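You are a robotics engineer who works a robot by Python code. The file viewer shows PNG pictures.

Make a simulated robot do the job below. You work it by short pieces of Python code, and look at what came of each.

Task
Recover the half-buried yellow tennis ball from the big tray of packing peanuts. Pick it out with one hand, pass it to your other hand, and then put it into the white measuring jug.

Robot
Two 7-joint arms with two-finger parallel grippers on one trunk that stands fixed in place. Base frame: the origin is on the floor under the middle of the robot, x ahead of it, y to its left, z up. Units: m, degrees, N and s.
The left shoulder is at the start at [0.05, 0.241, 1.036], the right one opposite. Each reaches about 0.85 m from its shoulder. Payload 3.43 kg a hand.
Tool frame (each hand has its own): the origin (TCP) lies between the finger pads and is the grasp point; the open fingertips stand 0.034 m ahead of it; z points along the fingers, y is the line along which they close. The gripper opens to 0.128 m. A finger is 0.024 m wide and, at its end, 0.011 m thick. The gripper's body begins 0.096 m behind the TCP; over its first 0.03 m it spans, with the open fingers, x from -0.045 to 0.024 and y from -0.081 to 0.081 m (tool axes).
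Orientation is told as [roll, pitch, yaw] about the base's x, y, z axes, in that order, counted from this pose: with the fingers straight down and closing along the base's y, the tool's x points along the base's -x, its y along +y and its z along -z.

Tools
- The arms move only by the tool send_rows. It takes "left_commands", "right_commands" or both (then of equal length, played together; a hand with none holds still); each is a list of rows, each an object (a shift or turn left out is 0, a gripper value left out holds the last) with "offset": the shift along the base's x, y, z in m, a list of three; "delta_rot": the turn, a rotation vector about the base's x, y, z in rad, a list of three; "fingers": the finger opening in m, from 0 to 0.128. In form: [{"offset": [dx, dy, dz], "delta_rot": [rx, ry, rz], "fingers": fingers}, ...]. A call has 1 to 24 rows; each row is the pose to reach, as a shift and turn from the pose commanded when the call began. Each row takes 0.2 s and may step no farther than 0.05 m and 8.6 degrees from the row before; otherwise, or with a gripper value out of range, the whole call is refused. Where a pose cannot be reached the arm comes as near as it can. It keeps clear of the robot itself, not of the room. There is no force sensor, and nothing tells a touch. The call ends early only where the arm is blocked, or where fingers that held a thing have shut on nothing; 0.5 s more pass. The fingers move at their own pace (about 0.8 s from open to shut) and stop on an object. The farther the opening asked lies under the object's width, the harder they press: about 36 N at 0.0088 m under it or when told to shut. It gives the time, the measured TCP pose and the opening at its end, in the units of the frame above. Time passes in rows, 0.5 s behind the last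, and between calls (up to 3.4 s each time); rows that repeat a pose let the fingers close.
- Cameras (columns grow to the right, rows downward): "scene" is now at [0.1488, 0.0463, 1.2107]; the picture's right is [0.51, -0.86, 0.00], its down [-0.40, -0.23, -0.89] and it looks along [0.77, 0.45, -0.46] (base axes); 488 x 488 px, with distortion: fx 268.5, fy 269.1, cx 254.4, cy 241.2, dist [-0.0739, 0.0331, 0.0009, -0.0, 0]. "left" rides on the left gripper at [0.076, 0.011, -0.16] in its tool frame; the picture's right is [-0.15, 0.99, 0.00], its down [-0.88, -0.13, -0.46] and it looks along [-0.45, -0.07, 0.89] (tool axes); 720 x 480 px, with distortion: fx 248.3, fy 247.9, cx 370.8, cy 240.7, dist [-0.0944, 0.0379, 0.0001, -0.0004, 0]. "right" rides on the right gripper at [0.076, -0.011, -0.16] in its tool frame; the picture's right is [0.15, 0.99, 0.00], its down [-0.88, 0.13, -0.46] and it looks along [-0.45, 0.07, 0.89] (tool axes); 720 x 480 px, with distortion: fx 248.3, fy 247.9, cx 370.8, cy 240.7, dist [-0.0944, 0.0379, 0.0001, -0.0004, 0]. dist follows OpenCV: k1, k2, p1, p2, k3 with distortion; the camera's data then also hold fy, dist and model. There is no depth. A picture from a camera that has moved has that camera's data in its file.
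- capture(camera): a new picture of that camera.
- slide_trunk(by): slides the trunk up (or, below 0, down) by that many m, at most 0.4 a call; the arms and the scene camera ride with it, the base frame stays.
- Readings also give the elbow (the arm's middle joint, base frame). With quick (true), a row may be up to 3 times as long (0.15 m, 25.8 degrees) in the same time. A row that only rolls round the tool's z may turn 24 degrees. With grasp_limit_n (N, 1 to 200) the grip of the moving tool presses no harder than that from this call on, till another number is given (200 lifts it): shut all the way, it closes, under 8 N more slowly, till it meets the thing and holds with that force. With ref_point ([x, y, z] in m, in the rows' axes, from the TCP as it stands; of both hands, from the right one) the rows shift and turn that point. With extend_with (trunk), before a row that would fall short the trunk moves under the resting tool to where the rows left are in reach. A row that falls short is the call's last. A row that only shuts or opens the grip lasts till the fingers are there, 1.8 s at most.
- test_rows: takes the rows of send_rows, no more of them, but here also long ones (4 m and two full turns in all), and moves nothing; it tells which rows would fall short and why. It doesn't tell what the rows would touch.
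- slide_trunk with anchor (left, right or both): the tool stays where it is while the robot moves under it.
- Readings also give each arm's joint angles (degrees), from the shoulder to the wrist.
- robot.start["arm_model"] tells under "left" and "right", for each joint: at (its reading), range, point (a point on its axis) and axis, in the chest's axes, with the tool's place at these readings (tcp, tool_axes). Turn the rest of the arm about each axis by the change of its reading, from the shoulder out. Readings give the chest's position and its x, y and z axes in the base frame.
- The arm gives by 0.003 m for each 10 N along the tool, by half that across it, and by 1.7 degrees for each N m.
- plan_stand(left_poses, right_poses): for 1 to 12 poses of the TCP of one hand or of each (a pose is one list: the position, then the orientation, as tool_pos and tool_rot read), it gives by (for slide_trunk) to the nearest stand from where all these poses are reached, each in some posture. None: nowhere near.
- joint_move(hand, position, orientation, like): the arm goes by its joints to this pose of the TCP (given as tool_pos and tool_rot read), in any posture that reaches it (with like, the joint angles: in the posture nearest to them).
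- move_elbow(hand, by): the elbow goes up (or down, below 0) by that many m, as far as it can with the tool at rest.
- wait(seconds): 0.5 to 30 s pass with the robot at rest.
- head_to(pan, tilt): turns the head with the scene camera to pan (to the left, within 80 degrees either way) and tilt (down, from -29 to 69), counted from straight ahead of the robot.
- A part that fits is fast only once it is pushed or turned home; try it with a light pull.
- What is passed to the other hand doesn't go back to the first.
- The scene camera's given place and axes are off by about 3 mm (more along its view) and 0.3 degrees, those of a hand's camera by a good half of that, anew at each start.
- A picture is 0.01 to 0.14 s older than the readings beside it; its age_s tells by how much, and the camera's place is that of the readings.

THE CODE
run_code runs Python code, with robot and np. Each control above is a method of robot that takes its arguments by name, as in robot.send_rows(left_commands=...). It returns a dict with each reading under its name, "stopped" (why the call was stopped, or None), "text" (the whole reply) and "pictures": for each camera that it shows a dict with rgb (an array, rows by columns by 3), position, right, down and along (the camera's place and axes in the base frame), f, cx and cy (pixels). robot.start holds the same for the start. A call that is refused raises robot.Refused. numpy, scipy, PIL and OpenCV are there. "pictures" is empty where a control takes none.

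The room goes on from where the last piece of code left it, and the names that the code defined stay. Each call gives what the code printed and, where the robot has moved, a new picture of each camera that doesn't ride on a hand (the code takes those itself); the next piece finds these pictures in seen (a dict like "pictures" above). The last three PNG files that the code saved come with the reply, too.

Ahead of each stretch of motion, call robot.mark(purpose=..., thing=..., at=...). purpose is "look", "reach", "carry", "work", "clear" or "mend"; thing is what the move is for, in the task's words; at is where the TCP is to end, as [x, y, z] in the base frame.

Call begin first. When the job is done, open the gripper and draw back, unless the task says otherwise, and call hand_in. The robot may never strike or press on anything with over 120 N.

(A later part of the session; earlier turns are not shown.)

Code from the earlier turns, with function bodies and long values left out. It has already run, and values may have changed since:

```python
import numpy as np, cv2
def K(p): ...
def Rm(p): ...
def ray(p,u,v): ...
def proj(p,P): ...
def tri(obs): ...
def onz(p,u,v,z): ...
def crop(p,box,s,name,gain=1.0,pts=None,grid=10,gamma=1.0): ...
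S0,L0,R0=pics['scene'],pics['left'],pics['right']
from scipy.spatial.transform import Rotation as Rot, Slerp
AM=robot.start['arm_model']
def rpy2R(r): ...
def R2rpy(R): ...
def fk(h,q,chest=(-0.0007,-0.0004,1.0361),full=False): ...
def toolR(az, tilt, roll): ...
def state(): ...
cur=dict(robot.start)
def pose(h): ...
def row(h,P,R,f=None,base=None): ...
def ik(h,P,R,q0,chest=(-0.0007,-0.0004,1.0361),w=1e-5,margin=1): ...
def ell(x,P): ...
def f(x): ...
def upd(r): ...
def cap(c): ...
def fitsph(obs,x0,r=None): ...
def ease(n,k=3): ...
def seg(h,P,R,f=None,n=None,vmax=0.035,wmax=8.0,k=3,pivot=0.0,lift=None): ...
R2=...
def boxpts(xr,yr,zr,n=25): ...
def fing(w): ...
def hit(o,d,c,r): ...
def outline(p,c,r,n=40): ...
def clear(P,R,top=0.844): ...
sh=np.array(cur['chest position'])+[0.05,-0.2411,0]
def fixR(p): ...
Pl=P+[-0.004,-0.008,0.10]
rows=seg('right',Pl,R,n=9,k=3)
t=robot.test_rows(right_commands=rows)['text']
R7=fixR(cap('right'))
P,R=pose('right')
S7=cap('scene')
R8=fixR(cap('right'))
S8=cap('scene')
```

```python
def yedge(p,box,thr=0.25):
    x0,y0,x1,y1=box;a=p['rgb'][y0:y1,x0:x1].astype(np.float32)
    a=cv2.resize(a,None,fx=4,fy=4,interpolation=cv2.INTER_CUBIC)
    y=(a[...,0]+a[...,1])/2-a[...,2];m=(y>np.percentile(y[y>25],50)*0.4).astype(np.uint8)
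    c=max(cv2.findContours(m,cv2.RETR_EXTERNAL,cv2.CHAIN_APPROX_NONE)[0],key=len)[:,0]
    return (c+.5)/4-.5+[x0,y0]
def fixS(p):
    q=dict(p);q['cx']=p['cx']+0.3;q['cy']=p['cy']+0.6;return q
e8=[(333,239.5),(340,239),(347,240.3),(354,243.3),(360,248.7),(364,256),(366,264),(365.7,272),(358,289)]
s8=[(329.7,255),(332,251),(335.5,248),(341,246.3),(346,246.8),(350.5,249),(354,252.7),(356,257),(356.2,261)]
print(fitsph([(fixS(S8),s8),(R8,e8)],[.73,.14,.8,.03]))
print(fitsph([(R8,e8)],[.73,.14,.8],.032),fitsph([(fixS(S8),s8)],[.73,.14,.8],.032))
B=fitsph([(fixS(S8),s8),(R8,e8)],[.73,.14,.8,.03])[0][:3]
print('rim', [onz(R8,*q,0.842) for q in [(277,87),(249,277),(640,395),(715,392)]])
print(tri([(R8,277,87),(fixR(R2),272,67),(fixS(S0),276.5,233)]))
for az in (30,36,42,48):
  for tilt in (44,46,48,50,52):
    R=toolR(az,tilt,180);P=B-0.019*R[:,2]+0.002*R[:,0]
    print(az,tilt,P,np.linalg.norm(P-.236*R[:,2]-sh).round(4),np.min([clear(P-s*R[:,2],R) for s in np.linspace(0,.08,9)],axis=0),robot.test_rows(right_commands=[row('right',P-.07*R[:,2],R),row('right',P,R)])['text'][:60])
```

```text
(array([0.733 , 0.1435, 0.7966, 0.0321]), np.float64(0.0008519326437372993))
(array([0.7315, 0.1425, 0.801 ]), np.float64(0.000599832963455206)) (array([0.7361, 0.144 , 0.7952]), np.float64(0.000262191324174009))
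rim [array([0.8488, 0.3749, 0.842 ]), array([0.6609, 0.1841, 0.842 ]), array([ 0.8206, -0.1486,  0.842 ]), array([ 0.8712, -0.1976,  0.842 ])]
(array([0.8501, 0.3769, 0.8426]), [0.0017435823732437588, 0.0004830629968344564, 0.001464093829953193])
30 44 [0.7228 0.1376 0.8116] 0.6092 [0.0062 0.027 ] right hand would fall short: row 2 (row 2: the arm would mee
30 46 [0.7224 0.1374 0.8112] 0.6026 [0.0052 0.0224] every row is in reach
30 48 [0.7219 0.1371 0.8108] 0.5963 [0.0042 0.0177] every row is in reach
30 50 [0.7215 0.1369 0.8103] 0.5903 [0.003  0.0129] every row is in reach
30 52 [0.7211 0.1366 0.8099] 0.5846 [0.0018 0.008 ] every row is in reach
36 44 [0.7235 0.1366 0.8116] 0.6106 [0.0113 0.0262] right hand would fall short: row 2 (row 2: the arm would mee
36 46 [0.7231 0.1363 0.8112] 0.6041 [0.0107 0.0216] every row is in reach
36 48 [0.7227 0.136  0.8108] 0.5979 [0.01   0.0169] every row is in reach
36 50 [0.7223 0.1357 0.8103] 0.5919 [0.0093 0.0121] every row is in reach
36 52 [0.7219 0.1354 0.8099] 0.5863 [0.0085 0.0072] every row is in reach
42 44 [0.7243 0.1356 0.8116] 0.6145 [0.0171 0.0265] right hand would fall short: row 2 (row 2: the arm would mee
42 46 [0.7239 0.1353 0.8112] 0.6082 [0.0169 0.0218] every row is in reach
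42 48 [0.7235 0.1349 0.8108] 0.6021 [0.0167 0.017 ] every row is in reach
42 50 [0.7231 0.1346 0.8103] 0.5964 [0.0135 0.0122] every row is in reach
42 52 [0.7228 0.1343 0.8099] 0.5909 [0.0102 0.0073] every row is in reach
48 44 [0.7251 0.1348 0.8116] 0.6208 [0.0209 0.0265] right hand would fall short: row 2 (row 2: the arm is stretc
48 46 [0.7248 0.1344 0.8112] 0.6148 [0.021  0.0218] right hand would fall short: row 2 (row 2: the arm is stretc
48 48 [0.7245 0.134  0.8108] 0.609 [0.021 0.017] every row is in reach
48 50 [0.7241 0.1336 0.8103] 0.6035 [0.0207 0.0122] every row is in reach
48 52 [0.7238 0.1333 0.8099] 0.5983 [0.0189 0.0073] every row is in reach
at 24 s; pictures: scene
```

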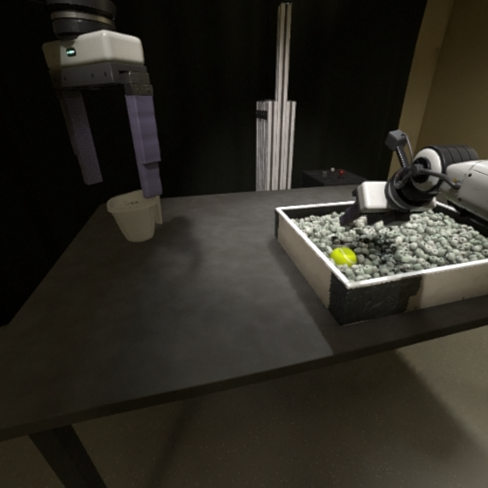

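```python
B=np.array([0.733,0.1432,0.797])
Rg=toolR(41,48.5,180);Pg=B-0.018*Rg[:,2]+0.001*Rg[:,0]
P0,Ra=pose('right');rv=Rot.from_matrix(Rg@Ra.T).as_rotvec()
C1=Pg-0.085*Rg[:,2]+[0,0,0.012];C2=Pg-0.065*Rg[:,2]
rows=[];
for i,s in enumerate(ease(14,2)):
    Pp=(1-s)**3*P0+3*s*(1-s)**2*C1+3*s*s*(1-s)*C2+s**3*Pg
    Rr=Rot.from_rotvec(rv*min(1,s*2)).as_matrix()@Ra
    rows.append(row('right',Pp,Rr,0.076));print(Pp,Rg.T@(Pp-Pg),clear(Pp,Rr))
t=robot.test_rows(right_commands=rows)['text'];print(t)
if t.startswith('every'):
    robot.mark(purpose='mend',thing='yellow tennis ball',at=Pg.tolist())
    upd(robot.send_rows(right_commands=rows))
    R9=fixR(cap('right'));P,R=pose('right')
    crop(R9,(270,130,470,300),6,'a.png',gamma=0.8,pts=np.r_[outline(R9,B,.032),proj(R9,fing(cur['right_width'])@R.T+P)[::3]])
```

```text
[0.7326 0.1164 0.9049] [ 0.068   0.0199 -0.0669] [0.0682 0.0891]
[0.7203 0.1116 0.898 ] [ 0.0546  0.0155 -0.0716] [0.0597 0.0819]
[0.7106 0.108  0.8913] [ 0.0431  0.0118 -0.0744] [0.0518 0.076 ]
[0.7032 0.1057 0.8845] [ 0.0333  0.0088 -0.0753] [0.0443 0.0702]
[0.6979 0.1044 0.8777] [ 0.0251  0.0063 -0.0744] [0.0373 0.0644]
[0.6948 0.1043 0.8708] [ 0.0183  0.0043 -0.0717] [0.0308 0.0585]
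[0.6936 0.1052 0.8638] [ 0.0128  0.0028 -0.0672] [0.0249 0.0525]
[0.6942 0.1072 0.8565] [ 0.0085  0.0017 -0.0611] [0.0198 0.0451]
[0.6964 0.1102 0.849 ] [ 0.0052  0.0009 -0.0533] [0.0171 0.0375]
[0.7002 0.1141 0.841 ] [ 0.0029  0.0004 -0.0441] [0.0163 0.0296]
[0.7053 0.1189 0.8327] [ 0.0013  0.0002 -0.0332] [0.0159 0.0213]
[0.7117 0.1246 0.8239] [ 0.0004  0.     -0.021 ] [0.0156 0.0154]
[0.7192 0.1312 0.8146] [ 0.      0.     -0.0073] [0.0156 0.0149]
[0.7233 0.1348 0.8097] [0. 0. 0.] [0.0146 0.0149]
every row is in reach
t: 27.1
left_tool_pos: [0.377, 0.4035, 1.0534]
left_tool_rot: [0.0, -0.1, 0.0]
left_width: 0.1279
left_joint angles: [-9.5, 134.5, 30.8, 79.4, 132.8, -110.0, 13.6]
left_elbow: [0.1051, 0.4521, 1.1745]
right_tool_pos: [0.7219, 0.1361, 0.8092]
right_tool_rot: [0.3, 48.5, -138.9]
right_width: 0.0764
right_joint angles: [95.7, -11.6, -105.9, 30.5, -72.5, 37.9, -0.2]
right_elbow: [0.3511, -0.1571, 0.9813]
right joints allow a turn about the tool's z of: [180.0, -170.0]
trunk travel left (down, up): [-0.127, 0.274]
chest position: [0.0002, -0.0013, 0.9541]
chest axes: [[1.0, 0.0, 0.0001], [0.0, 1.0, 0.0], [-0.0001, 0.0, 1.0]]
head pan, tilt: [30.4, 27.3]
at 27 s; pictures: scene, a.png
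```

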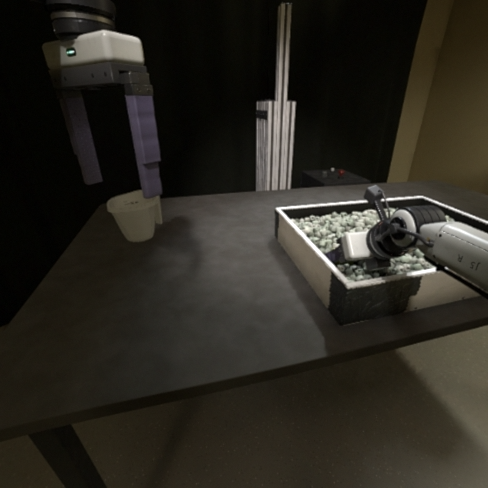

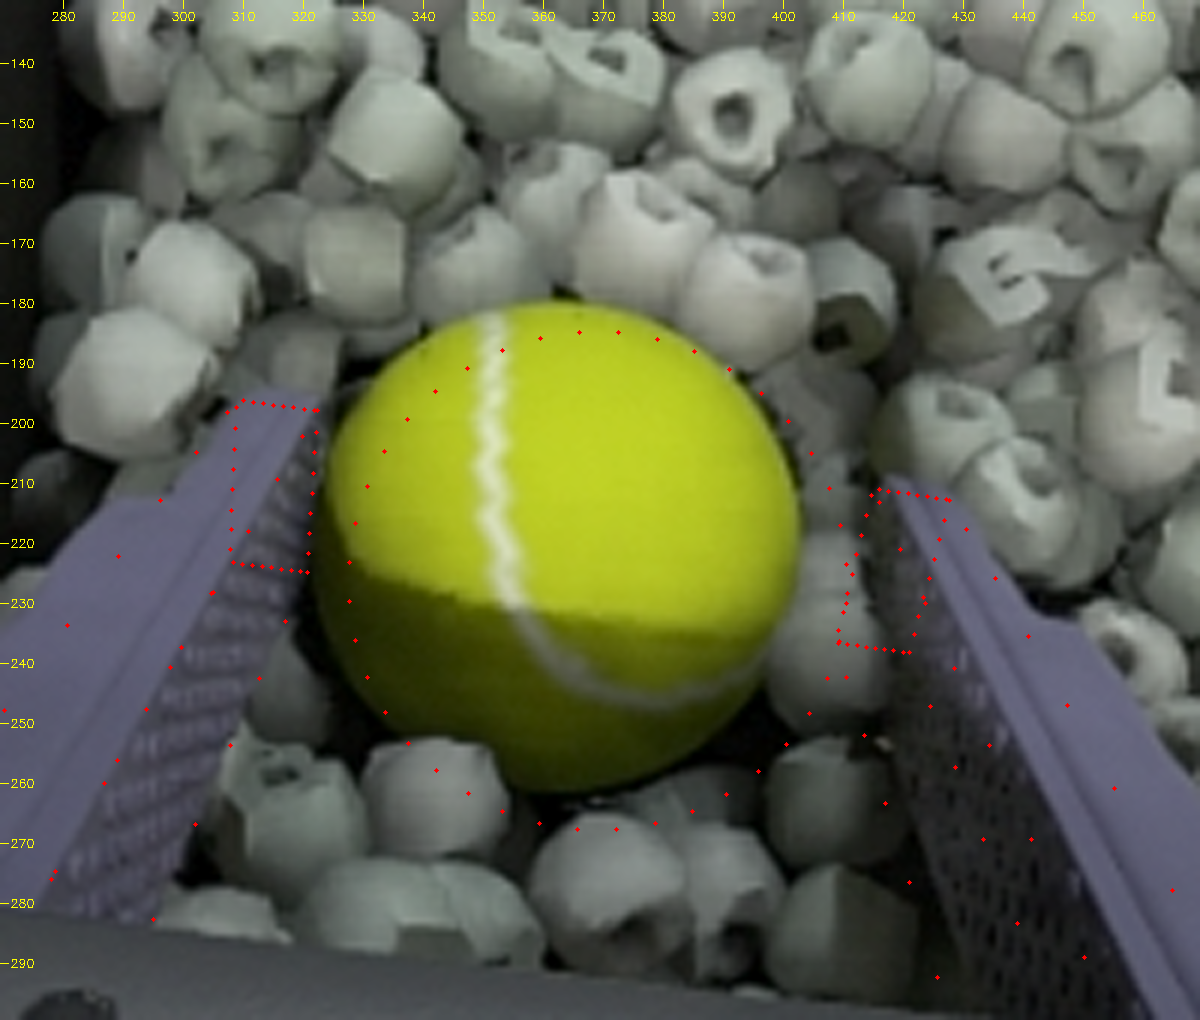

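```python
P,R=pose('right')
c=fitsph([(R9,[(363,179.5),(385,186),(399,201),(403.5,220),(396,244),(380,257.5),(363,262),(329,245),(322.5,230),(326,203),(340,186)])],B,.032);print(c,R.T@(c[0]-P))
robot.mark(purpose='mend',thing='yellow tennis ball',at=cur['right_tool_pos'])
r=upd(robot.send_rows(right_commands=[{'fingers':0.036}],grasp_limit_n=12))
R10=fixR(cap('right'));crop(R10,(270,130,470,300),5,'a.png',gamma=0.8)
if 0.045<cur['right_width']<0.0625:
    P,R=pose('right');Pl=P+[0.0,-0.012,0.10]
    rows=seg('right',Pl,R,n=7,k=3)
    t=robot.test_rows(right_commands=rows)['text'];print(t,Pl)
    if t.startswith('every'):
        robot.mark(purpose='carry',thing='yellow tennis ball',at=Pl.tolist())
        upd(robot.send_rows(right_commands=rows))
        R11=fixR(cap('right'))
        crop(R11,(270,130,470,320),5,'b.png',gamma=0.8)
        S11=cap('scene');crop(S11,(300,160,460,310),6,'c.png',gamma=0.6)
```

```text
(array([0.7328, 0.1503, 0.7962]), np.float64(0.00045564262054250543)) [ 0.0019 -0.0037  0.0217]
t: 29.0
left_tool_pos: [0.377, 0.4035, 1.0534]
left_tool_rot: [0.0, -0.1, 0.0]
left_width: 0.1279
left_joint angles: [-9.6, 134.5, 30.8, 79.4, 132.8, -110.0, 13.6]
left_elbow: [0.1051, 0.4521, 1.1745]
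right_tool_pos: [0.7234, 0.1348, 0.8096]
right_tool_rot: [0.3, 48.5, -138.9]
right_width: 0.0588
right_joint angles: [95.7, -11.5, -105.9, 30.6, -72.6, 37.8, -0.2]
right_elbow: [0.3504, -0.163, 0.9797]
right joints allow a turn about the tool's z of: [180.0, -170.0]
trunk travel left (down, up): [-0.127, 0.274]
chest position: [0.0002, -0.0013, 0.9541]
chest axes: [[1.0, 0.0, 0.0], [0.0, 1.0, 0.0], [0.0, 0.0, 1.0]]
head pan, tilt: [30.4, 27.3]
every row is in reach [0.7234 0.1228 0.9096]
t: 31.9
left_tool_pos: [0.3771, 0.4035, 1.0534]
left_tool_rot: [0.0, -0.1, 0.0]
left_width: 0.1279
left_joint angles: [-9.5, 134.5, 30.8, 79.4, 132.8, -110.0, 13.6]
left_elbow: [0.1051, 0.4521, 1.1745]
right_tool_pos: [0.7232, 0.1246, 0.9083]
right_tool_rot: [0.4, 48.6, -138.8]
right_width: 0.0544
right_joint angles: [104.1, -11.9, -100.4, 25.8, -68.9, 48.2, -4.6]
right_elbow: [0.3394, -0.1579, 1.0266]
right joints allow a turn about the tool's z of: [180.0, -170.0]
trunk travel left (down, up): [-0.127, 0.274]
chest position: [0.0002, -0.0013, 0.9541]
chest axes: [[1.0, 0.0, 0.0], [0.0, 1.0, 0.0], [0.0, 0.0, 1.0]]
head pan, tilt: [30.4, 27.3]
at 32 s; pictures: scene, a.png, b.png, c.png
```

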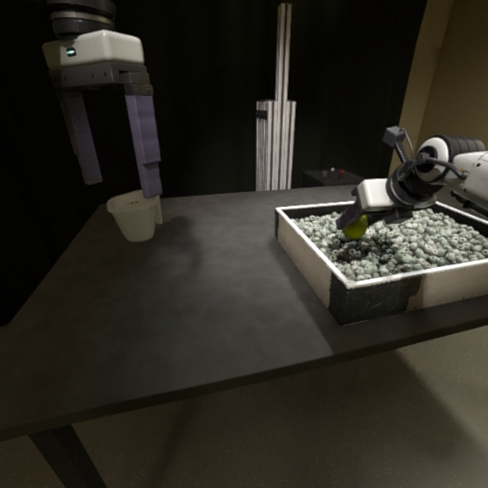

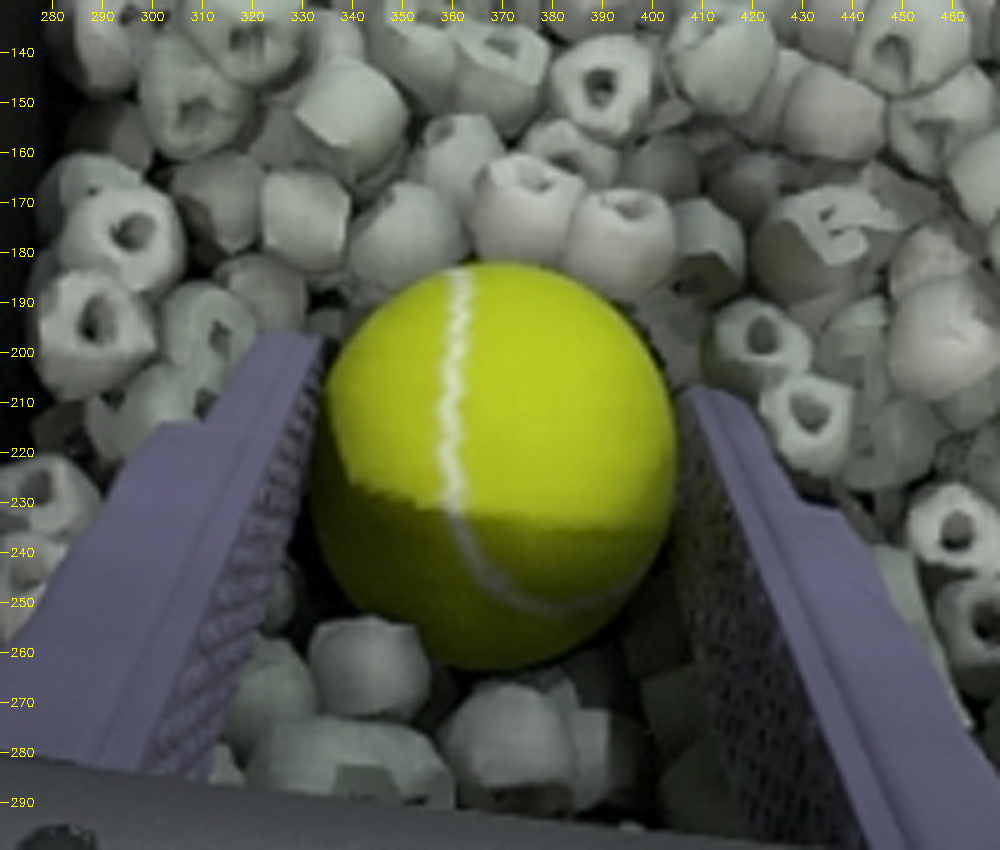

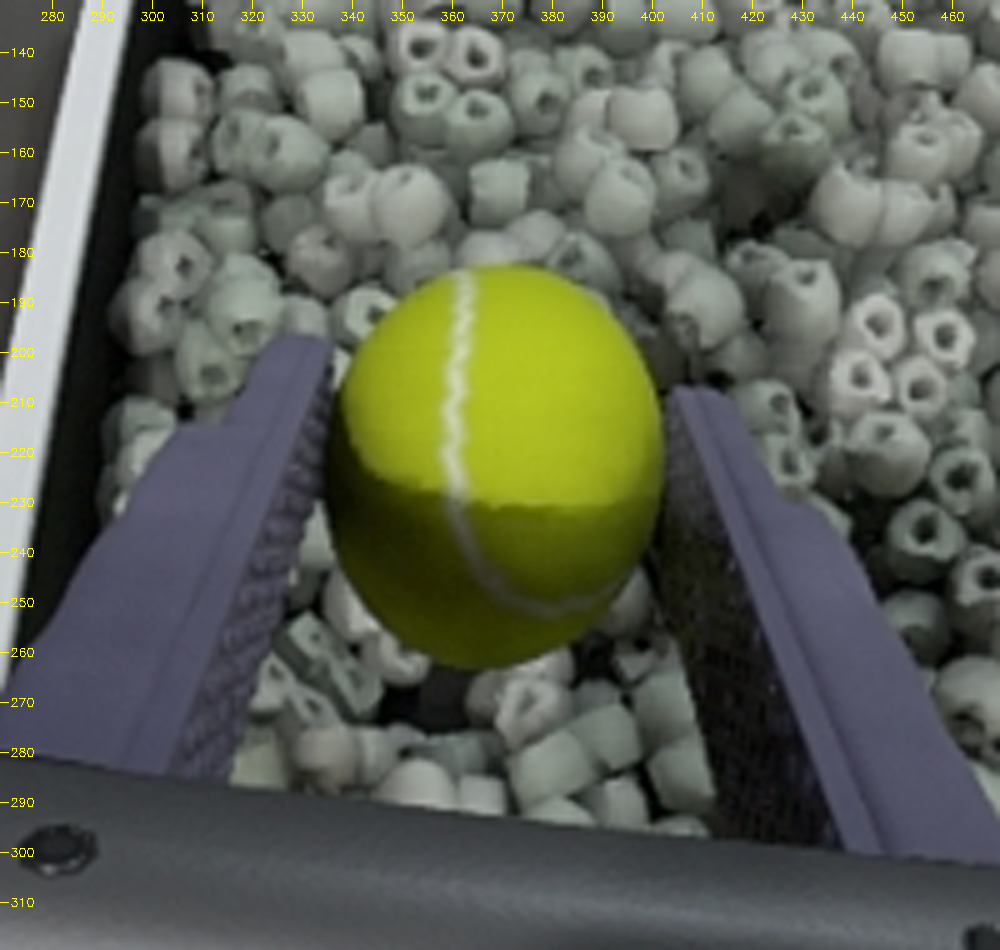

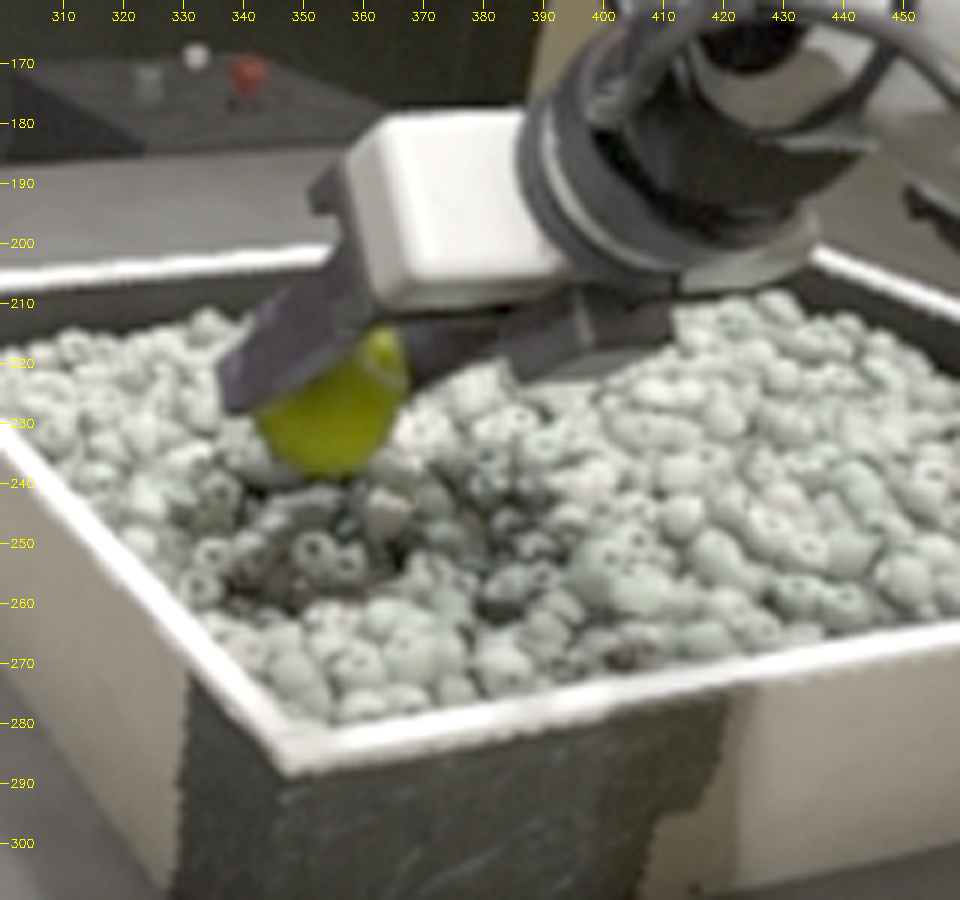

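```python
from scipy.spatial import cKDTree
bR=np.array([0.001,0,0.0235])
def hand_pts(w): 
    return np.r_[boxpts((-.012,.012),(w/2,w/2+.011),(-.01,.034)),boxpts((-.012,.012),(-w/2-.011,-w/2),(-.01,.034)),
      boxpts((-.013,.013),(w/2,w/2+.018),(-.1,.004)),boxpts((-.013,.013),(-w/2-.018,-w/2),(-.1,.004)),
      boxpts((-.045,.024),(-.07,.07),(-.16,-.096)),boxpts((.05,.10),(-.035,.035),(-.2,-.14))]
H=np.array([0.70,0.115,0.97])
def plan(azR,tR,azL,tL,rollR=90,rollL=180):
    RL=toolR(azL,tL,rollL)
    best=min(np.arange(rollR-30,rollR+30,.5),key=lambda r:abs(toolR(azR,tR,r)[:,1]@RL[:,1]))
    RR=toolR(azR,tR,best)
    PR=H-RR@bR;PL=H-0.018*RL[:,2]
    d=min(cKDTree(hand_pts(.052)@RR.T+PR).query(hand_pts(w)@RL.T+PL-s*RL[:,2])[0].min() for w,s in((.054,0),(.085,0),(.085,.02),(.085,.04)))
    return PR,RR,PL,RL,d,best
for a in [(55,75,-55,75),(60,80,-60,80),(65,80,-60,80),(60,85,-60,85),(60,70,-55,70)]:
    PR,RR,PL,RL,d,b=plan(*a)
    print(a,'gap',round(d,4),'roll',b,'camdirR',RR[:,0])
    print('  R',ik('right',PR,RR,cur['right_joint angles'],cur['chest position']),'\n  L',ik('left',PL,RL,cur['left_joint angles'],cur['chest position']))
    print('  ',robot.test_rows(right_commands=[row('right',PR,RR)]*2,left_commands=[row('left',PL-.08*RL[:,2],RL),row('left',PL,RL)])['text'], np.degrees(Rot.from_matrix(RL@pose('left')[1].T).magnitude()))
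PR,RR,PL,RL,d,b=plan(60,80,-60,80)
RJ=toolR(41,36,180);J=np.array([.612,.728,.83])
print(robot.test_rows(right_commands=[row('right',PR,RR)]*6,left_commands=[row('left',PL-.08*RL[:,2],RL),row('left',PL,RL),row('left',PL-.08*RL[:,2],RL),row('left',np.array([.68,.45,1.0]),toolR(0,55,180)),row('left',J-.15*RJ[:,2],RJ),row('left',J-.018*RJ[:,2],RJ)])['text'])
```

```text
(55, 75, -55, 75) gap 0.0034 roll 119.5 camdirR [ 0.7861 -0.3948  0.4756]
  R (array([ 106.3072,   14.9298, -102.6793,   65.7113,  -49.2903,   15.3197,
         36.6907]), np.float64(7.087785460023664e-06)) 
  L (array([-65.    , 138.4334,  66.0526,  73.9422, 163.    , -28.9252,
       121.7544]), np.float64(0.014542697474666752))
   left hand would fall short: row 2 (row 2: joint 1, 5 at its end (1 is at the shoulder); short by 0.051 m and 0.0 degrees; another posture of the arm reaches the last pose; with extend_with the robot looks for a place from which the rows are in reach) 137.051336907836
(60, 80, -60, 80) gap 0.0076 roll 106.5 camdirR [ 0.855  -0.4367  0.2797]
  R (array([ 95.9981,  16.1312, -88.7815,  62.5543, -45.0212,  20.1986,
        31.7534]), np.float64(5.114982207995873e-06)) 
  L (array([-65.    , 137.5373,  66.9434,  74.7143, 163.    , -29.7802,
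       120.4627]), np.float64(0.03745635715805997))
   left hand would fall short: row 1, 2 (row 1: joint 1, 5 at its end (1 is at the shoulder); short by 0.074 m and 28.0 degrees; another posture of the arm reaches the last pose; with extend_with the robot looks for a place from which the rows are in reach) 134.99278436227516
(65, 80, -60, 80) gap 0.0081 roll 104.0 camdirR [ 0.8971 -0.372   0.2382]
  R (array([ 91.9105,  13.7995, -80.3917,  55.3977, -43.0774,  30.4116,
        24.7201]), np.float64(3.891054593842364e-06)) 
  L (array([-65.    , 137.5373,  66.9434,  74.7143, 163.    , -29.7802,
       120.4627]), np.float64(0.03745635715805997))
   left hand would fall short: row 1, 2 (row 1: joint 1, 5 at its end (1 is at the shoulder); short by 0.074 m and 28.0 degrees; another posture of the arm reaches the last pose; with extend_with the robot looks for a place from which the rows are in reach) 134.99278436227516
(60, 85, -60, 85) gap 0.0103 roll 98.5 camdirR [ 0.863  -0.4834  0.1472]
  R (array([ 91.3449,  16.9765, -84.6646,  64.1983, -41.0897,  16.668 ,
        31.3331]), np.float64(4.95542110677672e-06)) 
  L (array([-65.    , 135.7955,  67.0884,  78.6358, 163.    , -24.8779,
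       120.7472]), np.float64(0.05009966573391964))
   left hand would fall short: row 1, 2 (row 1: joint 1, 5 at its end (1 is at the shoulder); short by 0.103 m and 40.0 degrees; another posture of the arm reaches the last pose; with extend_with the robot looks for a place from which the rows are in reach) 136.77298393335218
(60, 70, -55, 70) gap 0.0034 roll 119.5 camdirR [ 0.838  -0.2893  0.4627]
  R (array([101.8535,  12.3743, -91.3955,  56.2539, -51.804 ,  31.416 ,
        29.5451]), np.float64(4.640821855836487e-06)) 
  L (array([-65.    , 140.9035,  65.7496,  68.822 , 163.    , -34.8087,
       122.093 ]), np.float64(0.0028408942640482282))
   every row is in reach 135.5789260099565
left hand would fall short: row 1, 2, 3, 4, 5, 6 (row 1: joint 1, 5 at its end (1 is at the shoulder); short by 0.074 m and 28.0 degrees; another posture of the arm reaches the last pose; with extend_with the robot looks for a place from which the rows are in reach)
at 32 s; pictures: scene
```

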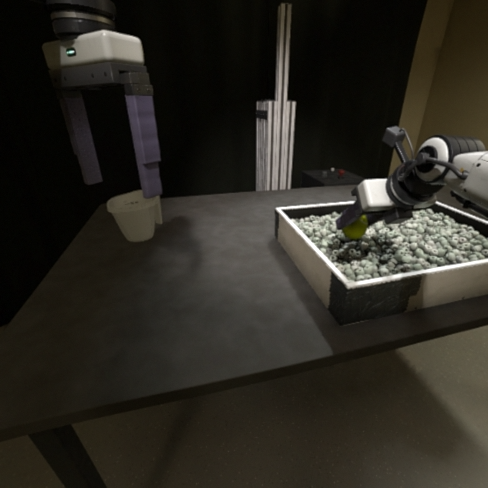

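```python
def plan2(H,azR,tR,azL,tL,opt='A'):
    zR=toolR(azR,tR,0)[:,2];zL=toolR(azL,tL,0)[:,2];n=np.cross(zL,zR);n/=np.linalg.norm(n)
    if n[2]<0:n=-n
    fx=lambda x,z:np.c_[x,np.cross(z,x),z]
    if opt=='A':
        RL=fx(n,zL);x=np.cross(n,zR);x*=np.sign(x[0]);RR=fx(x,zR)
    else:
        RR=fx(n,zR);x=np.cross(n,zL);x*=np.sign(x[0])*(1 if opt=='B' else -1);RL=fx(x,zL)
    PR=H-RR@bR;PL=H-0.018*RL[:,2]
    d=min(cKDTree(hand_pts(.052)@RR.T+PR).query(hand_pts(w)@RL.T+PL-s*RL[:,2])[0].min() for w,s in((.054,0),(.085,0),(.085,.02),(.085,.04)))
    return PR,RR,PL,RL,d,np.degrees(np.arccos(zL@zR))
for Hh,a in [([.70,.115,.97],(60,70,-50,60)),([.70,.115,1.0],(60,75,-50,65)),([.70,.115,1.03],(60,80,-55,70))]:
  for opt in 'ABC':
    PR,RR,PL,RL,d,ang=plan2(np.array(Hh),*a,opt)
    print(Hh,a,opt,'gap',round(d,4),'ang',round(ang),'turn L,R',np.degrees(Rot.from_matrix(RL@pose('left')[1].T).magnitude()).round(),np.degrees(Rot.from_matrix(RR@pose('right')[1].T).magnitude()).round(),'to jug',np.degrees(Rot.from_matrix(RJ@RL.T).magnitude()).round())
    print('   L',ik('left',PL,RL,cur['left_joint angles'],cur['chest position']))
    print('   ',robot.test_rows(right_commands=[row('right',PR,RR)]*6,left_commands=[row('left',PL-.08*RL[:,2],RL),row('left',PL,RL),row('left',PL-.08*RL[:,2],RL),row('left',np.array([.68,.45,1.03]),toolR(0,50,180)),row('left',J-.15*RJ[:,2],RJ),row('left',J-.018*RJ[:,2],RJ)])['text'][:230])
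print('jug',ik('left',J-.018*RJ[:,2],RJ,[-65,138,66,50,163,-40,120],cur['chest position']))
print('jug nat',ik('left',J-.018*RJ[:,2],RJ,[90,50,-90,30,90,-60,0],cur['chest position']))
```

```text
[0.7, 0.115, 0.97] (60, 70, -50, 60) A gap 0.0134 ang 96 turn L,R 160.0 117.0 to jug 78.0
   L (array([-57.7912, 146.    ,  58.7168,  67.2984, 153.823 , -37.734 ,
       165.6236]), np.float64(1.4425286109696575e-05))
    left hand would fall short: row 5, 6 (row 5: the arm is stretched; short by 0.226 m and 267.0 degrees; another posture of the arm reaches the last pose; with extend_with the robot looks for a place from which the rows are in reach
[0.7, 0.115, 0.97] (60, 70, -50, 60) B gap 0.014 ang 96 turn L,R 123.0 37.0 to jug 80.0
   L (array([-64.9493, 143.3575,  72.7188,  67.3025, 137.4858, -41.4701,
       -95.8141]), np.float64(8.508721499930254e-06))
    left hand would fall short: row 5, 6 (row 5: joint 2 at its end (1 is at the shoulder); short by 0.225 m and 267.0 degrees; another posture of the arm reaches the last pose; with extend_with the robot looks for a place from which 
[0.7, 0.115, 0.97] (60, 70, -50, 60) C gap 0.014 ang 96 turn L,R 88.0 37.0 to jug 141.0
   L (array([-57.7684, 146.    ,  58.684 ,  67.3275, 153.8458, -37.7123,
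        75.6226]), np.float64(5.787013122793955e-06))
    left hand would fall short: row 5, 6 (row 5: joint 2 at its end (1 is at the shoulder); short by 0.225 m and 267.0 degrees; another posture of the arm reaches the last pose; with extend_with the robot looks for a place from which 
[0.7, 0.115, 1.0] (60, 75, -50, 65) A gap 0.0139 ang 101 turn L,R 157.0 114.0 to jug 82.0
   L (array([-54.8023, 145.3921,  55.7352,  68.2994, 163.    , -34.7718,
       154.4817]), np.float64(5.817938974221128e-06))
    left hand would fall short: row 5, 6 (row 5: the arm is stretched; short by 0.225 m and 267.0 degrees; another posture of the arm reaches the last pose; with extend_with the robot looks for a place from which the rows are in reach
[0.7, 0.115, 1.0] (60, 75, -50, 65) B gap 0.014 ang 101 turn L,R 128.0 37.0 to jug 82.0
   L (array([ -64.9998,  141.6555,   75.4396,   68.3025,  138.7726,  -39.3161,
       -102.0408]), np.float64(9.442253639308133e-06))
    left hand would fall short: row 5, 6 (row 5: joint 2 at its end (1 is at the shoulder); short by 0.225 m and 267.0 degrees; another posture of the arm reaches the last pose; with extend_with the robot looks for a place from which 
[0.7, 0.115, 1.0] (60, 75, -50, 65) C gap 0.014 ang 101 turn L,R 88.0 37.0 to jug 144.0
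   L (array([-54.7899, 145.3853,  55.7235,  68.3306, 163.    , -34.752 ,
        64.4893]), np.float64(3.459175949667911e-06))
    left hand would fall short: row 5, 6 (row 5: joint 2 at its end (1 is at the shoulder); short by 0.225 m and 267.0 degrees; another posture of the arm reaches the last pose; with extend_with the robot looks for a place from which 
[0.7, 0.115, 1.03] (60, 80, -55, 70) A gap 0.014 ang 109 turn L,R 151.0 111.0 to jug 90.0
   L (array([-60.4424, 143.9453,  66.2175,  62.2823, 162.9984, -41.3673,
       145.0922]), np.float64(4.784613724424199e-06))
    left hand would fall short: row 5, 6 (row 5: the arm is stretched; short by 0.226 m and 267.0 degrees; another posture of the arm reaches the last pose; with extend_with the robot looks for a place from which the rows are in reach
[0.7, 0.115, 1.03] (60, 80, -55, 70) B gap 0.014 ang 109 turn L,R 136.0 39.0 to jug 85.0
   L (array([ -65.    ,  142.6722,   75.4764,   62.2837,  152.4517,  -42.8791,
       -119.4114]), np.float64(1.0799020922000233e-05))
    left hand would fall short: row 5, 6 (row 5: joint 2, 4 at its end (1 is at the shoulder); short by 0.225 m and 267.0 degrees; another posture of the arm reaches the last pose; with extend_with the robot looks for a place from whi
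[0.7, 0.115, 1.03] (60, 80, -55, 70) C gap 0.014 ang 109 turn L,R 86.0 39.0 to jug 150.0
   L (array([-60.4315, 143.9334,  66.2052,  62.3179, 163.    , -41.3459,
        55.0977]), np.float64(3.162698064444565e-06))
    left hand would fall short: row 5, 6 (row 5: the arm is stretched; short by 0.226 m and 267.0 degrees; another posture of the arm reaches the last pose; with extend_with the robot looks for a place from which the rows are in reach
jug (array([-65.    , 134.4321,   6.2747,  20.816 , 163.    , -52.8433,
       171.    ]), np.float64(0.0306132099866227))
jug nat (array([ 102.8185,   54.6722,  -97.9096,   28.978 ,   81.5611,  -62.9715,
       -163.3985]), np.float64(1.476249161151598e-05))
at 32 s; pictures: scene
```

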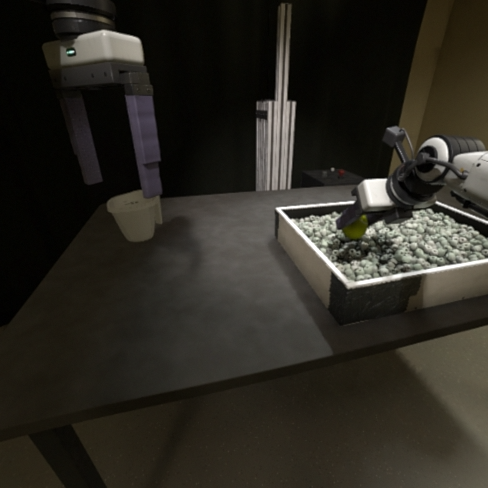

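```python
H=np.array([.70,.115,1.0])
PR,RR,PL,RL,d,ang=plan2(H,60,75,-52,68,'C');print(d,ang,R2rpy(RL),R2rpy(RR))
PLpre=PL-0.085*RL[:,2]
q0=np.array(cur['left_joint angles'])
RJ=toolR(41,36,0)
for seed in ([90,50,-90,90,100,-25,30],[120,45,-120,90,130,-25,30],[60,45,-60,90,90,-25,30]):
    q,e=ik('left',PLpre,RL,seed,cur['chest position']);print('q',q,e)
    for s in np.linspace(0,1,9):
        P,R,pts=fk('left',q0+(q-q0)*s,cur['chest position'],True)
        a=pose('left')[0];dv=(PLpre-a)/np.linalg.norm(PLpre-a)
        print('   ',P,R[:,2],'elbow',pts[3],'dev',np.linalg.norm(np.cross(P-a,dv)).round(3))
    print('  jug',ik('left',J-.018*RJ[:,2],RJ,q,cur['chest position']))
print(np.degrees(Rot.from_matrix(RJ@RL.T).magnitude()))
```

```text
0.014001885071842432 103.80032165363455 [-66.3415  21.0098  46.9267] [-60.0568  58.7664 176.2221]
q [107.079   51.6567 -84.1721  76.719  127.5567 -49.5942  81.2682] 2.366868907298993e-06
    [0.3772 0.4029 1.0521] [ 0.0001  0.0011 -1.    ] elbow [0.1042 0.4537 1.1728] dev 0.001
    [0.3704 0.4721 1.0414] [ 0.207  -0.1626 -0.9647] elbow [0.0535 0.4932 1.1338] dev 0.051
    [0.3775 0.5181 1.0103] [ 0.3868 -0.3074 -0.8694] elbow [0.0268 0.5232 1.0792] dev 0.101
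    [0.4076 0.5323 0.9718] [ 0.5163 -0.4329 -0.7389] elbow [0.0282 0.5423 1.0213] dev 0.146
    [0.4596 0.5109 0.9425] [ 0.5879 -0.5403 -0.602 ] elbow [0.0562 0.5499 0.9727] dev 0.175
    [0.5225 0.456  0.9354] [ 0.608  -0.6288 -0.4848] elbow [0.1037 0.5457 0.9442] dev 0.175
    [0.5806 0.3755 0.9539] [ 0.594  -0.6946 -0.4058] elbow [0.1597 0.5303 0.9424] dev 0.14
    [0.6214 0.2821 0.9918] [ 0.5721 -0.7309 -0.3721] elbow [0.2118 0.5048 0.9682] dev 0.077
    [0.6412 0.1903 1.0386] [ 0.5708 -0.7306 -0.3746] elbow [0.2483 0.4706 1.0172] dev 0.0
  jug (array([ 107.3991,   54.0013, -112.4893,   29.0869,   92.2808,  -60.1249,
         16.8379]), np.float64(1.0205058458091806e-05))
q [ 127.3187   49.2311 -116.9221   76.7213  154.7514  -41.0729   66.4956] 1.7202739137550365e-06
    [0.3772 0.4029 1.0521] [ 0.0001  0.0011 -1.    ] elbow [0.1042 0.4537 1.1728] dev 0.001
    [0.3661 0.4718 1.0378] [ 0.2147 -0.2209 -0.9514] elbow [0.0463 0.4949 1.1313] dev 0.05
    [0.3747 0.5115 1.0021] [ 0.4041 -0.4166 -0.8143] elbow [0.0181 0.5256 1.0715] dev 0.099
    [0.4116 0.5132 0.9626] [ 0.5249 -0.5732 -0.6292] elbow [0.0244 0.5443 1.0103] dev 0.142
    [0.4704 0.4755 0.9387] [ 0.5663 -0.6896 -0.4514] elbow [0.0608 0.5501 0.9649] dev 0.161
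    [0.534  0.4056 0.9402] [ 0.5486 -0.769  -0.3281] elbow [0.1153 0.5435 0.9478] dev 0.147
    [0.5855 0.32   0.9633] [ 0.5123 -0.8105 -0.2841] elbow [0.1716 0.5256 0.9643] dev 0.104
    [0.6192 0.2407 0.9975] [ 0.506  -0.8036 -0.3135] elbow [0.2132 0.4981 1.0111] dev 0.05
    [0.6412 0.1903 1.0386] [ 0.5708 -0.7306 -0.3746] elbow [0.2274 0.463  1.0779] dev 0.0
  jug (array([ 115.8911,   49.7096, -146.    ,   29.0908,  120.3336,  -53.4116,
         14.4961]), np.float64(9.247295148249314e-06))
q [ 90.0692  47.6261 -55.9063  76.7187 108.5884 -60.2588  88.1978] 3.080993846841719e-06
    [0.3772 0.4029 1.0521] [ 0.0001  0.0011 -1.    ] elbow [0.1042 0.4537 1.1728] dev 0.001
    [0.3726 0.4711 1.042 ] [ 0.1959 -0.1349 -0.9713] elbow [0.0599 0.4941 1.1323] dev 0.052
    [0.3795 0.5185 1.0127] [ 0.3637 -0.2555 -0.8958] elbow [0.0366 0.5244 1.0779] dev 0.101
    [0.4064 0.5374 0.9751] [ 0.4902 -0.3643 -0.7918] elbow [0.0383 0.5433 1.0196] dev 0.147
    [0.4541 0.5233 0.9438] [ 0.571  -0.4637 -0.6775] elbow [0.0642 0.5499 0.9679] dev 0.179
    [0.515  0.476  0.9319] [ 0.6088 -0.5534 -0.5684] elbow [0.1095 0.544  0.9321] dev 0.186
    [0.5754 0.3995 0.9463] [ 0.612  -0.6306 -0.4773] elbow [0.1659 0.526  0.9189] dev 0.157
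    [0.621  0.3011 0.985 ] [ 0.5938 -0.691  -0.4122] elbow [0.2233 0.4967 0.9307] dev 0.093
    [0.6412 0.1903 1.0386] [ 0.5708 -0.7306 -0.3746] elbow [0.2713 0.4577 0.9657] dev 0.0
  jug (array([ 98.4974,  54.7817, -84.5789,  29.0879,  72.036 , -65.4841,
        16.0072]), np.float64(1.149083143458921e-05))
84.82974671082475
at 32 s; pictures: none, as the robot has not moved
```

```python
rows=seg('right',PR,RR,vmax=0.025,wmax=6,k=3)
t=robot.test_rows(right_commands=rows)['text'];print(t,len(rows))
if t.startswith('every'):
    robot.mark(purpose='carry',thing='yellow tennis ball',at=PR.tolist())
    r=upd(robot.send_rows(right_commands=rows))
    if not r['stopped'] and cur['right_width']>0.045:
        q,e=ik('left',PLpre,RL,[105,48,-105,90,115,-25,30],cur['chest position']);print(q)
        robot.mark(purpose='reach',thing='yellow tennis ball',at=PLpre.tolist())
        upd(robot.joint_move(hand='left',position=PLpre.tolist(),orientation=R2rpy(RL).tolist(),like=q.tolist()))
L12=cap('left');R12=fixR(cap('right'));S12=cap('scene')
P,R=pose('right');Hc=P+R@bR;Pl,Rl=pose('left')
crop(L12,(220,100,520,340),4,'a.png',gamma=0.8,grid=20,pts=np.r_[outline(L12,Hc,.032),proj(L12,fing(cur['left_width'])@Rl.T+Pl)[::2],proj(L12,fing(cur['right_width'])@R.T+P)[::4]])
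crop(R12,(0,0,720,480),2,'b.png',grid=50)
crop(S12,(200,80,488,300),4,'c.png',gamma=0.7,grid=20)
```

```text
every row is in reach 9
t: 34.4
left_tool_pos: [0.3771, 0.4035, 1.0533]
left_tool_rot: [0.0, -0.1, 0.0]
left_width: 0.1279
left_joint angles: [-9.5, 134.3, 30.8, 79.6, 132.8, -109.9, 13.7]
left_elbow: [0.1045, 0.4539, 1.1757]
right_tool_pos: [0.6871, 0.094, 1.007]
right_tool_rot: [-60.2, 58.9, 176.5]
right_width: 0.0511
right_joint angles: [99.3, 13.8, -84.5, 57.5, -54.9, 30.6, -4.3]
right_elbow: [0.3489, -0.2933, 1.0082]
right joints allow a turn about the tool's z of: [230.0, -170.0]
trunk travel left (down, up): [-0.127, 0.274]
chest position: [0.0004, -0.0006, 0.9564]
chest axes: [[1.0, 0.0, -0.0001], [0.0, 1.0, 0.0], [0.0001, 0.0, 1.0]]
head pan, tilt: [30.4, 27.3]
[ 117.7224   51.4554 -101.4644   77.0947  140.5621  -44.2397   74.6603]
Traceback (most recent call last):
  File "code28", line 10, in <module>
    upd(robot.joint_move(hand='left',position=PLpre.tolist(),orientation=R2rpy(RL).tolist(),like=q.tolist()))
        ~~~~~~~~~~~~~~~~^^^^^^^^^^^^^^^^^^^^^^^^^^^^^^^^^^^^^^^^^^^^^^^^^^^^^^^^^^^^^^^^^^^^^^^^^^^^^^^^^^^^
Refused: it found no way there; nothing moved
at 34 s; pictures: scene
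```

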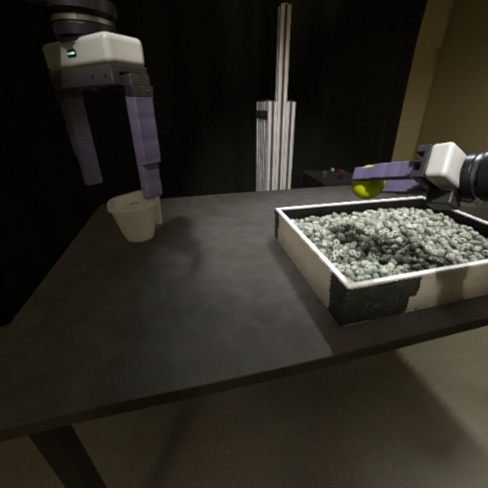

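```python
from scipy.optimize import minimize
q0=np.array(cur['left_joint angles']);ch=cur['chest position'];a0=fk('left',q0,ch)[0]
def jpath(q,n=13): return np.array([fk('left',q0+(q-q0)*s,ch)[0] for s in np.linspace(0,1,n)])
def met(q):
    X=jpath(q);dv=(X[-1]-X[0])/np.linalg.norm(X[-1]-X[0])
    return min(X[0,2],X[-1,2])-X[:,2].min(),np.linalg.norm(np.cross(X-X[0],dv),axis=1).max(),np.linalg.norm(np.diff(X,axis=0),axis=1).sum(),X
def cost(q):
    sink,dev,L,X=met(q);P,R=fk('left',q,ch)
    return L+np.linalg.norm(P-PLpre)*1.3+0.15*Rot.from_matrix(R@RL.T).magnitude()**2+200*max(0,sink-.03)**2+200*max(0,dev-.15)**2+1e-3*max(0,q[1]-62)**2+1e-3*max(0,75-q[0])**2+1e-3*max(0,q[2]+40)**2+1e-3*max(0,q[0]-140)**2
rg=np.array(AM['left']['range'])
s=minimize(lambda x:cost(x*50),np.array([110,55,-90,80,135,-45,70])/50,bounds=[((a+12)/50,(b-12)/50) for a,b in rg],method='L-BFGS-B',options={'maxiter':40})
qm=s.x*50;print(qm,met(qm));Pm,Rm_=fk('left',qm,ch);print(Pm,Rm_[:,2],np.degrees(Rot.from_matrix(Rm_@RL.T).magnitude()))
print(ik('left',PLpre,RL,qm,ch))
```

```text
[ 73.9023  64.6219 -47.1126  86.9162 152.     -42.3908  55.2713] (np.float64(0.03546067372546169), np.float64(0.10072146656355714), np.float64(0.392157141913366), array([[0.3773, 0.4036, 1.0532],
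       [0.3792, 0.4278, 1.0489],
       [0.3845, 0.4472, 1.0423],
       [0.3939, 0.4609, 1.0346],
       [0.4078, 0.4682, 1.027 ],
       [0.426 , 0.4685, 1.0209],
       [0.4481, 0.4613, 1.0178],
       [0.473 , 0.4463, 1.0188],
       [0.4993, 0.4233, 1.0249],
       [0.5251, 0.3923, 1.0366],
       [0.5485, 0.3536, 1.0537],
       [0.5675, 0.308 , 1.0756],
       [0.5804, 0.2562, 1.1007]]))
[0.5804 0.2562 1.1007] [ 0.5289 -0.8351  0.151 ] 31.179874681728982
(array([ 97.6759,  50.442 , -69.4499,  77.0932, 117.415 , -54.408 ,
        85.4615]), np.float64(3.3020637864154966e-06))
at 34 s; pictures: none, as the robot has not moved
```

```python
P,RRc=pose('right');Hc=P+RRc@bR;print(Hc)
treeR=cKDTree(hand_pts(.050)@RRc.T+P)
cands={}
for az in (-52,-60):
 for tl in (68,74,80,86):
  zL=toolR(az,tl,0)[:,2];y=np.cross(RRc[:,1],zL);y/=np.linalg.norm(y);y*=np.sign(y@RL[:,1])
  y2=RRc[:,0]-zL*(zL@RRc[:,0]);y2/=np.linalg.norm(y2);y2*=np.sign(y2@RL[:,1])
  y=y2
  R=np.c_[np.cross(y,zL),y,zL];Pl=Hc-0.018*zL;Pp=Pl-0.085*zL
  gap=min(treeR.query(hand_pts(w)@R.T+Pl-s*zL)[0].min() for w,s in((.054,0),(.085,0),(.085,.02)))
  for seed in ([100,50,-90,90,130,-25,30],[60,45,-50,90,130,-25,30],[130,45,-130,90,150,-25,30]):
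    q,e=ik('left',Pp,R,seed,ch);m=met(q);cands[(az,tl,seed[0])]=(q,Pp,R)
    print(az,tl,seed[0],q.round(),'gap %.4f yy %.2f sink %.3f dev %.3f len %.3f wrist %.3f'%(gap,y@RRc[:,1],*m[:3],np.linalg.norm(Pl-.236*zL-np.array(ch)-[.05,.2412,0])))
```

```text
[0.6988 0.1137 1.0018]
-52 68 100 [116.  52. -99.  77. 138. -45.  76.] gap 0.0139 yy -0.00 sink 0.103 dev 0.169 len 0.630 wrist 0.526
-52 68 60 [ 95.  50. -64.  77. 114. -57.  87.] gap 0.0139 yy -0.00 sink 0.104 dev 0.183 len 0.647 wrist 0.526
-52 68 130 [ 132.   48. -125.   77.  163.  -39.   62.] gap 0.0139 yy -0.00 sink 0.099 dev 0.152 len 0.602 wrist 0.526
-52 74 100 [111.  56. -96.  82. 142. -38.  71.] gap 0.0130 yy 0.09 sink 0.087 dev 0.163 len 0.600 wrist 0.516
-52 74 60 [ 89.  53. -62.  82. 117. -49.  84.] gap 0.0130 yy 0.09 sink 0.091 dev 0.178 len 0.617 wrist 0.516
-52 74 130 [ 126.   53. -118.   82.  163.  -34.   57.] gap 0.0130 yy 0.09 sink 0.081 dev 0.146 len 0.573 wrist 0.516
-52 80 100 [105.  59. -92.  86. 147. -32.  63.] gap 0.0099 yy 0.18 sink 0.070 dev 0.154 len 0.567 wrist 0.507
-52 80 60 [ 83.  56. -61.  86. 122. -41.  78.] gap 0.0099 yy 0.18 sink 0.079 dev 0.172 len 0.587 wrist 0.507
-52 80 130 [ 116.   58. -108.   86.  163.  -30.   52.] gap 0.0099 yy 0.18 sink 0.063 dev 0.141 len 0.547 wrist 0.507
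-52 86 100 [ 96.  60. -85.  88. 154. -28.  53.] gap 0.0070 yy 0.26 sink 0.051 dev 0.143 len 0.530 wrist 0.502
-52 86 60 [ 77.  57. -59.  88. 130. -34.  69.] gap 0.0070 yy 0.26 sink 0.066 dev 0.163 len 0.555 wrist 0.502
-52 86 130 [102.  60. -94.  88. 163. -27.  47.] gap 0.0070 yy 0.26 sink 0.046 dev 0.135 len 0.519 wrist 0.502
-60 68 100 [111.  47. -92.  63. 145. -58.  66.] gap 0.0122 yy -0.05 sink 0.107 dev 0.175 len 0.647 wrist 0.554
-60 68 60 [ 95.  44. -63.  63. 123. -66.  75.] gap 0.0122 yy -0.05 sink 0.105 dev 0.187 len 0.664 wrist 0.554
-60 68 130 [ 122.   45. -113.   63.  163.  -54.   57.] gap 0.0122 yy -0.05 sink 0.109 dev 0.165 len 0.632 wrist 0.554
-60 74 100 [106.  50. -89.  68. 149. -52.  61.] gap 0.0142 yy 0.03 sink 0.089 dev 0.167 len 0.614 wrist 0.545
-60 74 60 [ 89.  48. -60.  68. 127. -60.  71.] gap 0.0142 yy 0.03 sink 0.091 dev 0.179 len 0.630 wrist 0.545
-60 74 130 [ 115.   50. -106.   68.  163.  -49.   53.] gap 0.0142 yy 0.03 sink 0.089 dev 0.158 len 0.602 wrist 0.545
-60 80 100 [ 99.  53. -85.  71. 154. -47.  55.] gap 0.0117 yy 0.12 sink 0.071 dev 0.158 len 0.582 wrist 0.539
-60 80 60 [ 83.  50. -57.  71. 132. -54.  66.] gap 0.0117 yy 0.12 sink 0.078 dev 0.172 len 0.599 wrist 0.539
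-60 80 130 [106.  53. -96.  71. 163. -46.  49.] gap 0.0117 yy 0.12 sink 0.070 dev 0.152 len 0.574 wrist 0.539
-60 86 100 [ 92.  55. -80.  74. 160. -44.  47.] gap 0.0086 yy 0.20 sink 0.056 dev 0.149 len 0.551 wrist 0.534
-60 86 60 [ 76.  51. -54.  74. 137. -49.  60.] gap 0.0086 yy 0.20 sink 0.065 dev 0.164 len 0.570 wrist 0.534
-60 86 130 [ 95.  55. -84.  74. 163. -43.  45.] gap 0.0086 yy 0.20 sink 0.055 dev 0.147 len 0.549 wrist 0.534
at 34 s; pictures: none, as the robot has not moved
```

```python
def Lrot(az,tl):
    zL=toolR(az,tl,0)[:,2];y=RRc[:,0]-zL*(zL@RRc[:,0]);y/=np.linalg.norm(y);y*=np.sign(y@RL[:,1]);return np.c_[np.cross(y,zL),y,zL]
RLf=Lrot(-57,77);PLf=Hc-0.018*RLf[:,2]
Pp=PLf-0.11*RLf[:,2];Rp=Lrot(-54,88)
q,e=ik('left',Pp,Rp,[100,55,-85,90,140,-25,40],ch,margin=5);m=met(q);print(q,e,m)
if m[0]<0.046:
    robot.mark(purpose='reach',thing='yellow tennis ball',at=Pp.tolist())
    upd(robot.joint_move(hand='left',position=Pp.tolist(),orientation=R2rpy(Rp).tolist(),like=q.tolist()))
    L12=cap('left');R12=fixR(cap('right'));S12=cap('scene')
    P,R=pose('right');Hc=P+R@bR;Pl,Rl=pose('left')
    crop(L12,(220,100,520,340),4,'a.png',gamma=0.8,grid=20,pts=np.r_[outline(L12,Hc,.032),proj(L12,fing(cur['left_width'])@Rl.T+Pl)[::2],proj(L12,fing(cur['right_width'])@R.T+P)[::4]])
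    crop(R12,(0,0,720,480),2,'b.png',grid=50)
    crop(S12,(200,80,488,300),4,'c.png',gamma=0.7,grid=20)
```

```text
[ 94.4155  61.5356 -81.2434  84.0237 157.5386 -34.3673  50.9919] 9.20359116382497e-07 (np.float64(0.05770287626959114), np.float64(0.13492014038638178), np.float64(0.503561923094296), array([[0.3773, 0.4036, 1.0532],
       [0.3769, 0.4368, 1.0466],
       [0.3809, 0.4637, 1.0351],
       [0.3909, 0.4826, 1.0203],
       [0.4078, 0.4922, 1.0043],
       [0.4317, 0.4912, 0.9895],
       [0.4614, 0.4792, 0.9784],
       [0.4951, 0.456 , 0.9729],
       [0.53  , 0.4221, 0.9741],
       [0.5633, 0.379 , 0.9819],
       [0.5922, 0.3287, 0.9953],
       [0.6149, 0.274 , 1.0123],
       [0.6309, 0.2183, 1.0306]]))
at 34 s; pictures: none, as the robot has not moved
```

```python
Pp=PLf-0.11*RLf[:,2];Pp[2]=0.995;Rp=Lrot(-54,89)
q,e=ik('left',Pp,Rp,[100,55,-85,90,140,-25,40],ch,margin=5);m=met(q);print(q,e,m)
def look():
    global Lc,Rc,Sc
    Lc=cap('left');Rc=fixR(cap('right'));Sc=cap('scene')
    P,R=pose('right');Hc=P+R@bR;Pl,Rl=pose('left')
    crop(Lc,(220,100,520,340),4,'a.png',gamma=0.8,grid=20,pts=np.r_[outline(Lc,Hc,.032),proj(Lc,fing(cur['left_width'])@Rl.T+Pl)[::2],proj(Lc,fing(cur['right_width'])@R.T+P)[::4]])
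    crop(Rc,(160,60,560,360),3,'b.png',grid=50,pts=proj(Rc,fing(cur['left_width'])@Rl.T+Pl)[::3])
    crop(Sc,(200,80,488,300),4,'c.png',gamma=0.7,grid=20)
if m[0]<0.046:
    robot.mark(purpose='reach',thing='yellow tennis ball',at=Pp.tolist())
    upd(robot.joint_move(hand='left',position=Pp.tolist(),orientation=R2rpy(Rp).tolist(),like=q.tolist()))
    look()
```

```text
[ 84.8142  62.1183 -74.9546  85.5981 158.6219 -32.945   45.5129] 1.9475583944567374e-06 (np.float64(0.03582733974113639), np.float64(0.1328337420978896), np.float64(0.48818759300463094), array([[0.3773, 0.4036, 1.0532],
       [0.3789, 0.4341, 1.0442],
       [0.3845, 0.4586, 1.0312],
       [0.3954, 0.4757, 1.0156],
       [0.4124, 0.4843, 0.9989],
       [0.4354, 0.4834, 0.9831],
       [0.4637, 0.4723, 0.9703],
       [0.4956, 0.4508, 0.962 ],
       [0.529 , 0.4192, 0.9592],
       [0.5614, 0.3782, 0.9621],
       [0.5904, 0.3295, 0.9702],
       [0.6139, 0.2752, 0.9818],
       [0.6309, 0.2183, 0.995 ]]))
t: 39.1
left_tool_pos: [0.6306, 0.2178, 0.994]
left_tool_rot: [-89.0, 24.9, 36.5]
left_width: 0.1279
left_joint angles: [-42.8, 134.9, 21.5, 85.5, 60.5, 46.0, 172.1]
left_elbow: [0.2167, 0.4548, 1.106]
right_tool_pos: [0.6873, 0.0938, 1.007]
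right_tool_rot: [-60.2, 58.9, 176.6]
right_width: 0.0511
right_joint angles: [99.3, 13.8, -84.5, 57.4, -54.9, 30.7, -4.3]
right_elbow: [0.3505, -0.2948, 1.0076]
trunk travel left (down, up): [-0.127, 0.274]
chest position: [0.0005, -0.0007, 0.956]
chest axes: [[1.0, 0.0, -0.0001], [0.0, 1.0, 0.0001], [0.0001, -0.0001, 1.0]]
head pan, tilt: [30.4, 27.3]
at 39 s; pictures: scene, a.png, b.png, c.png
```

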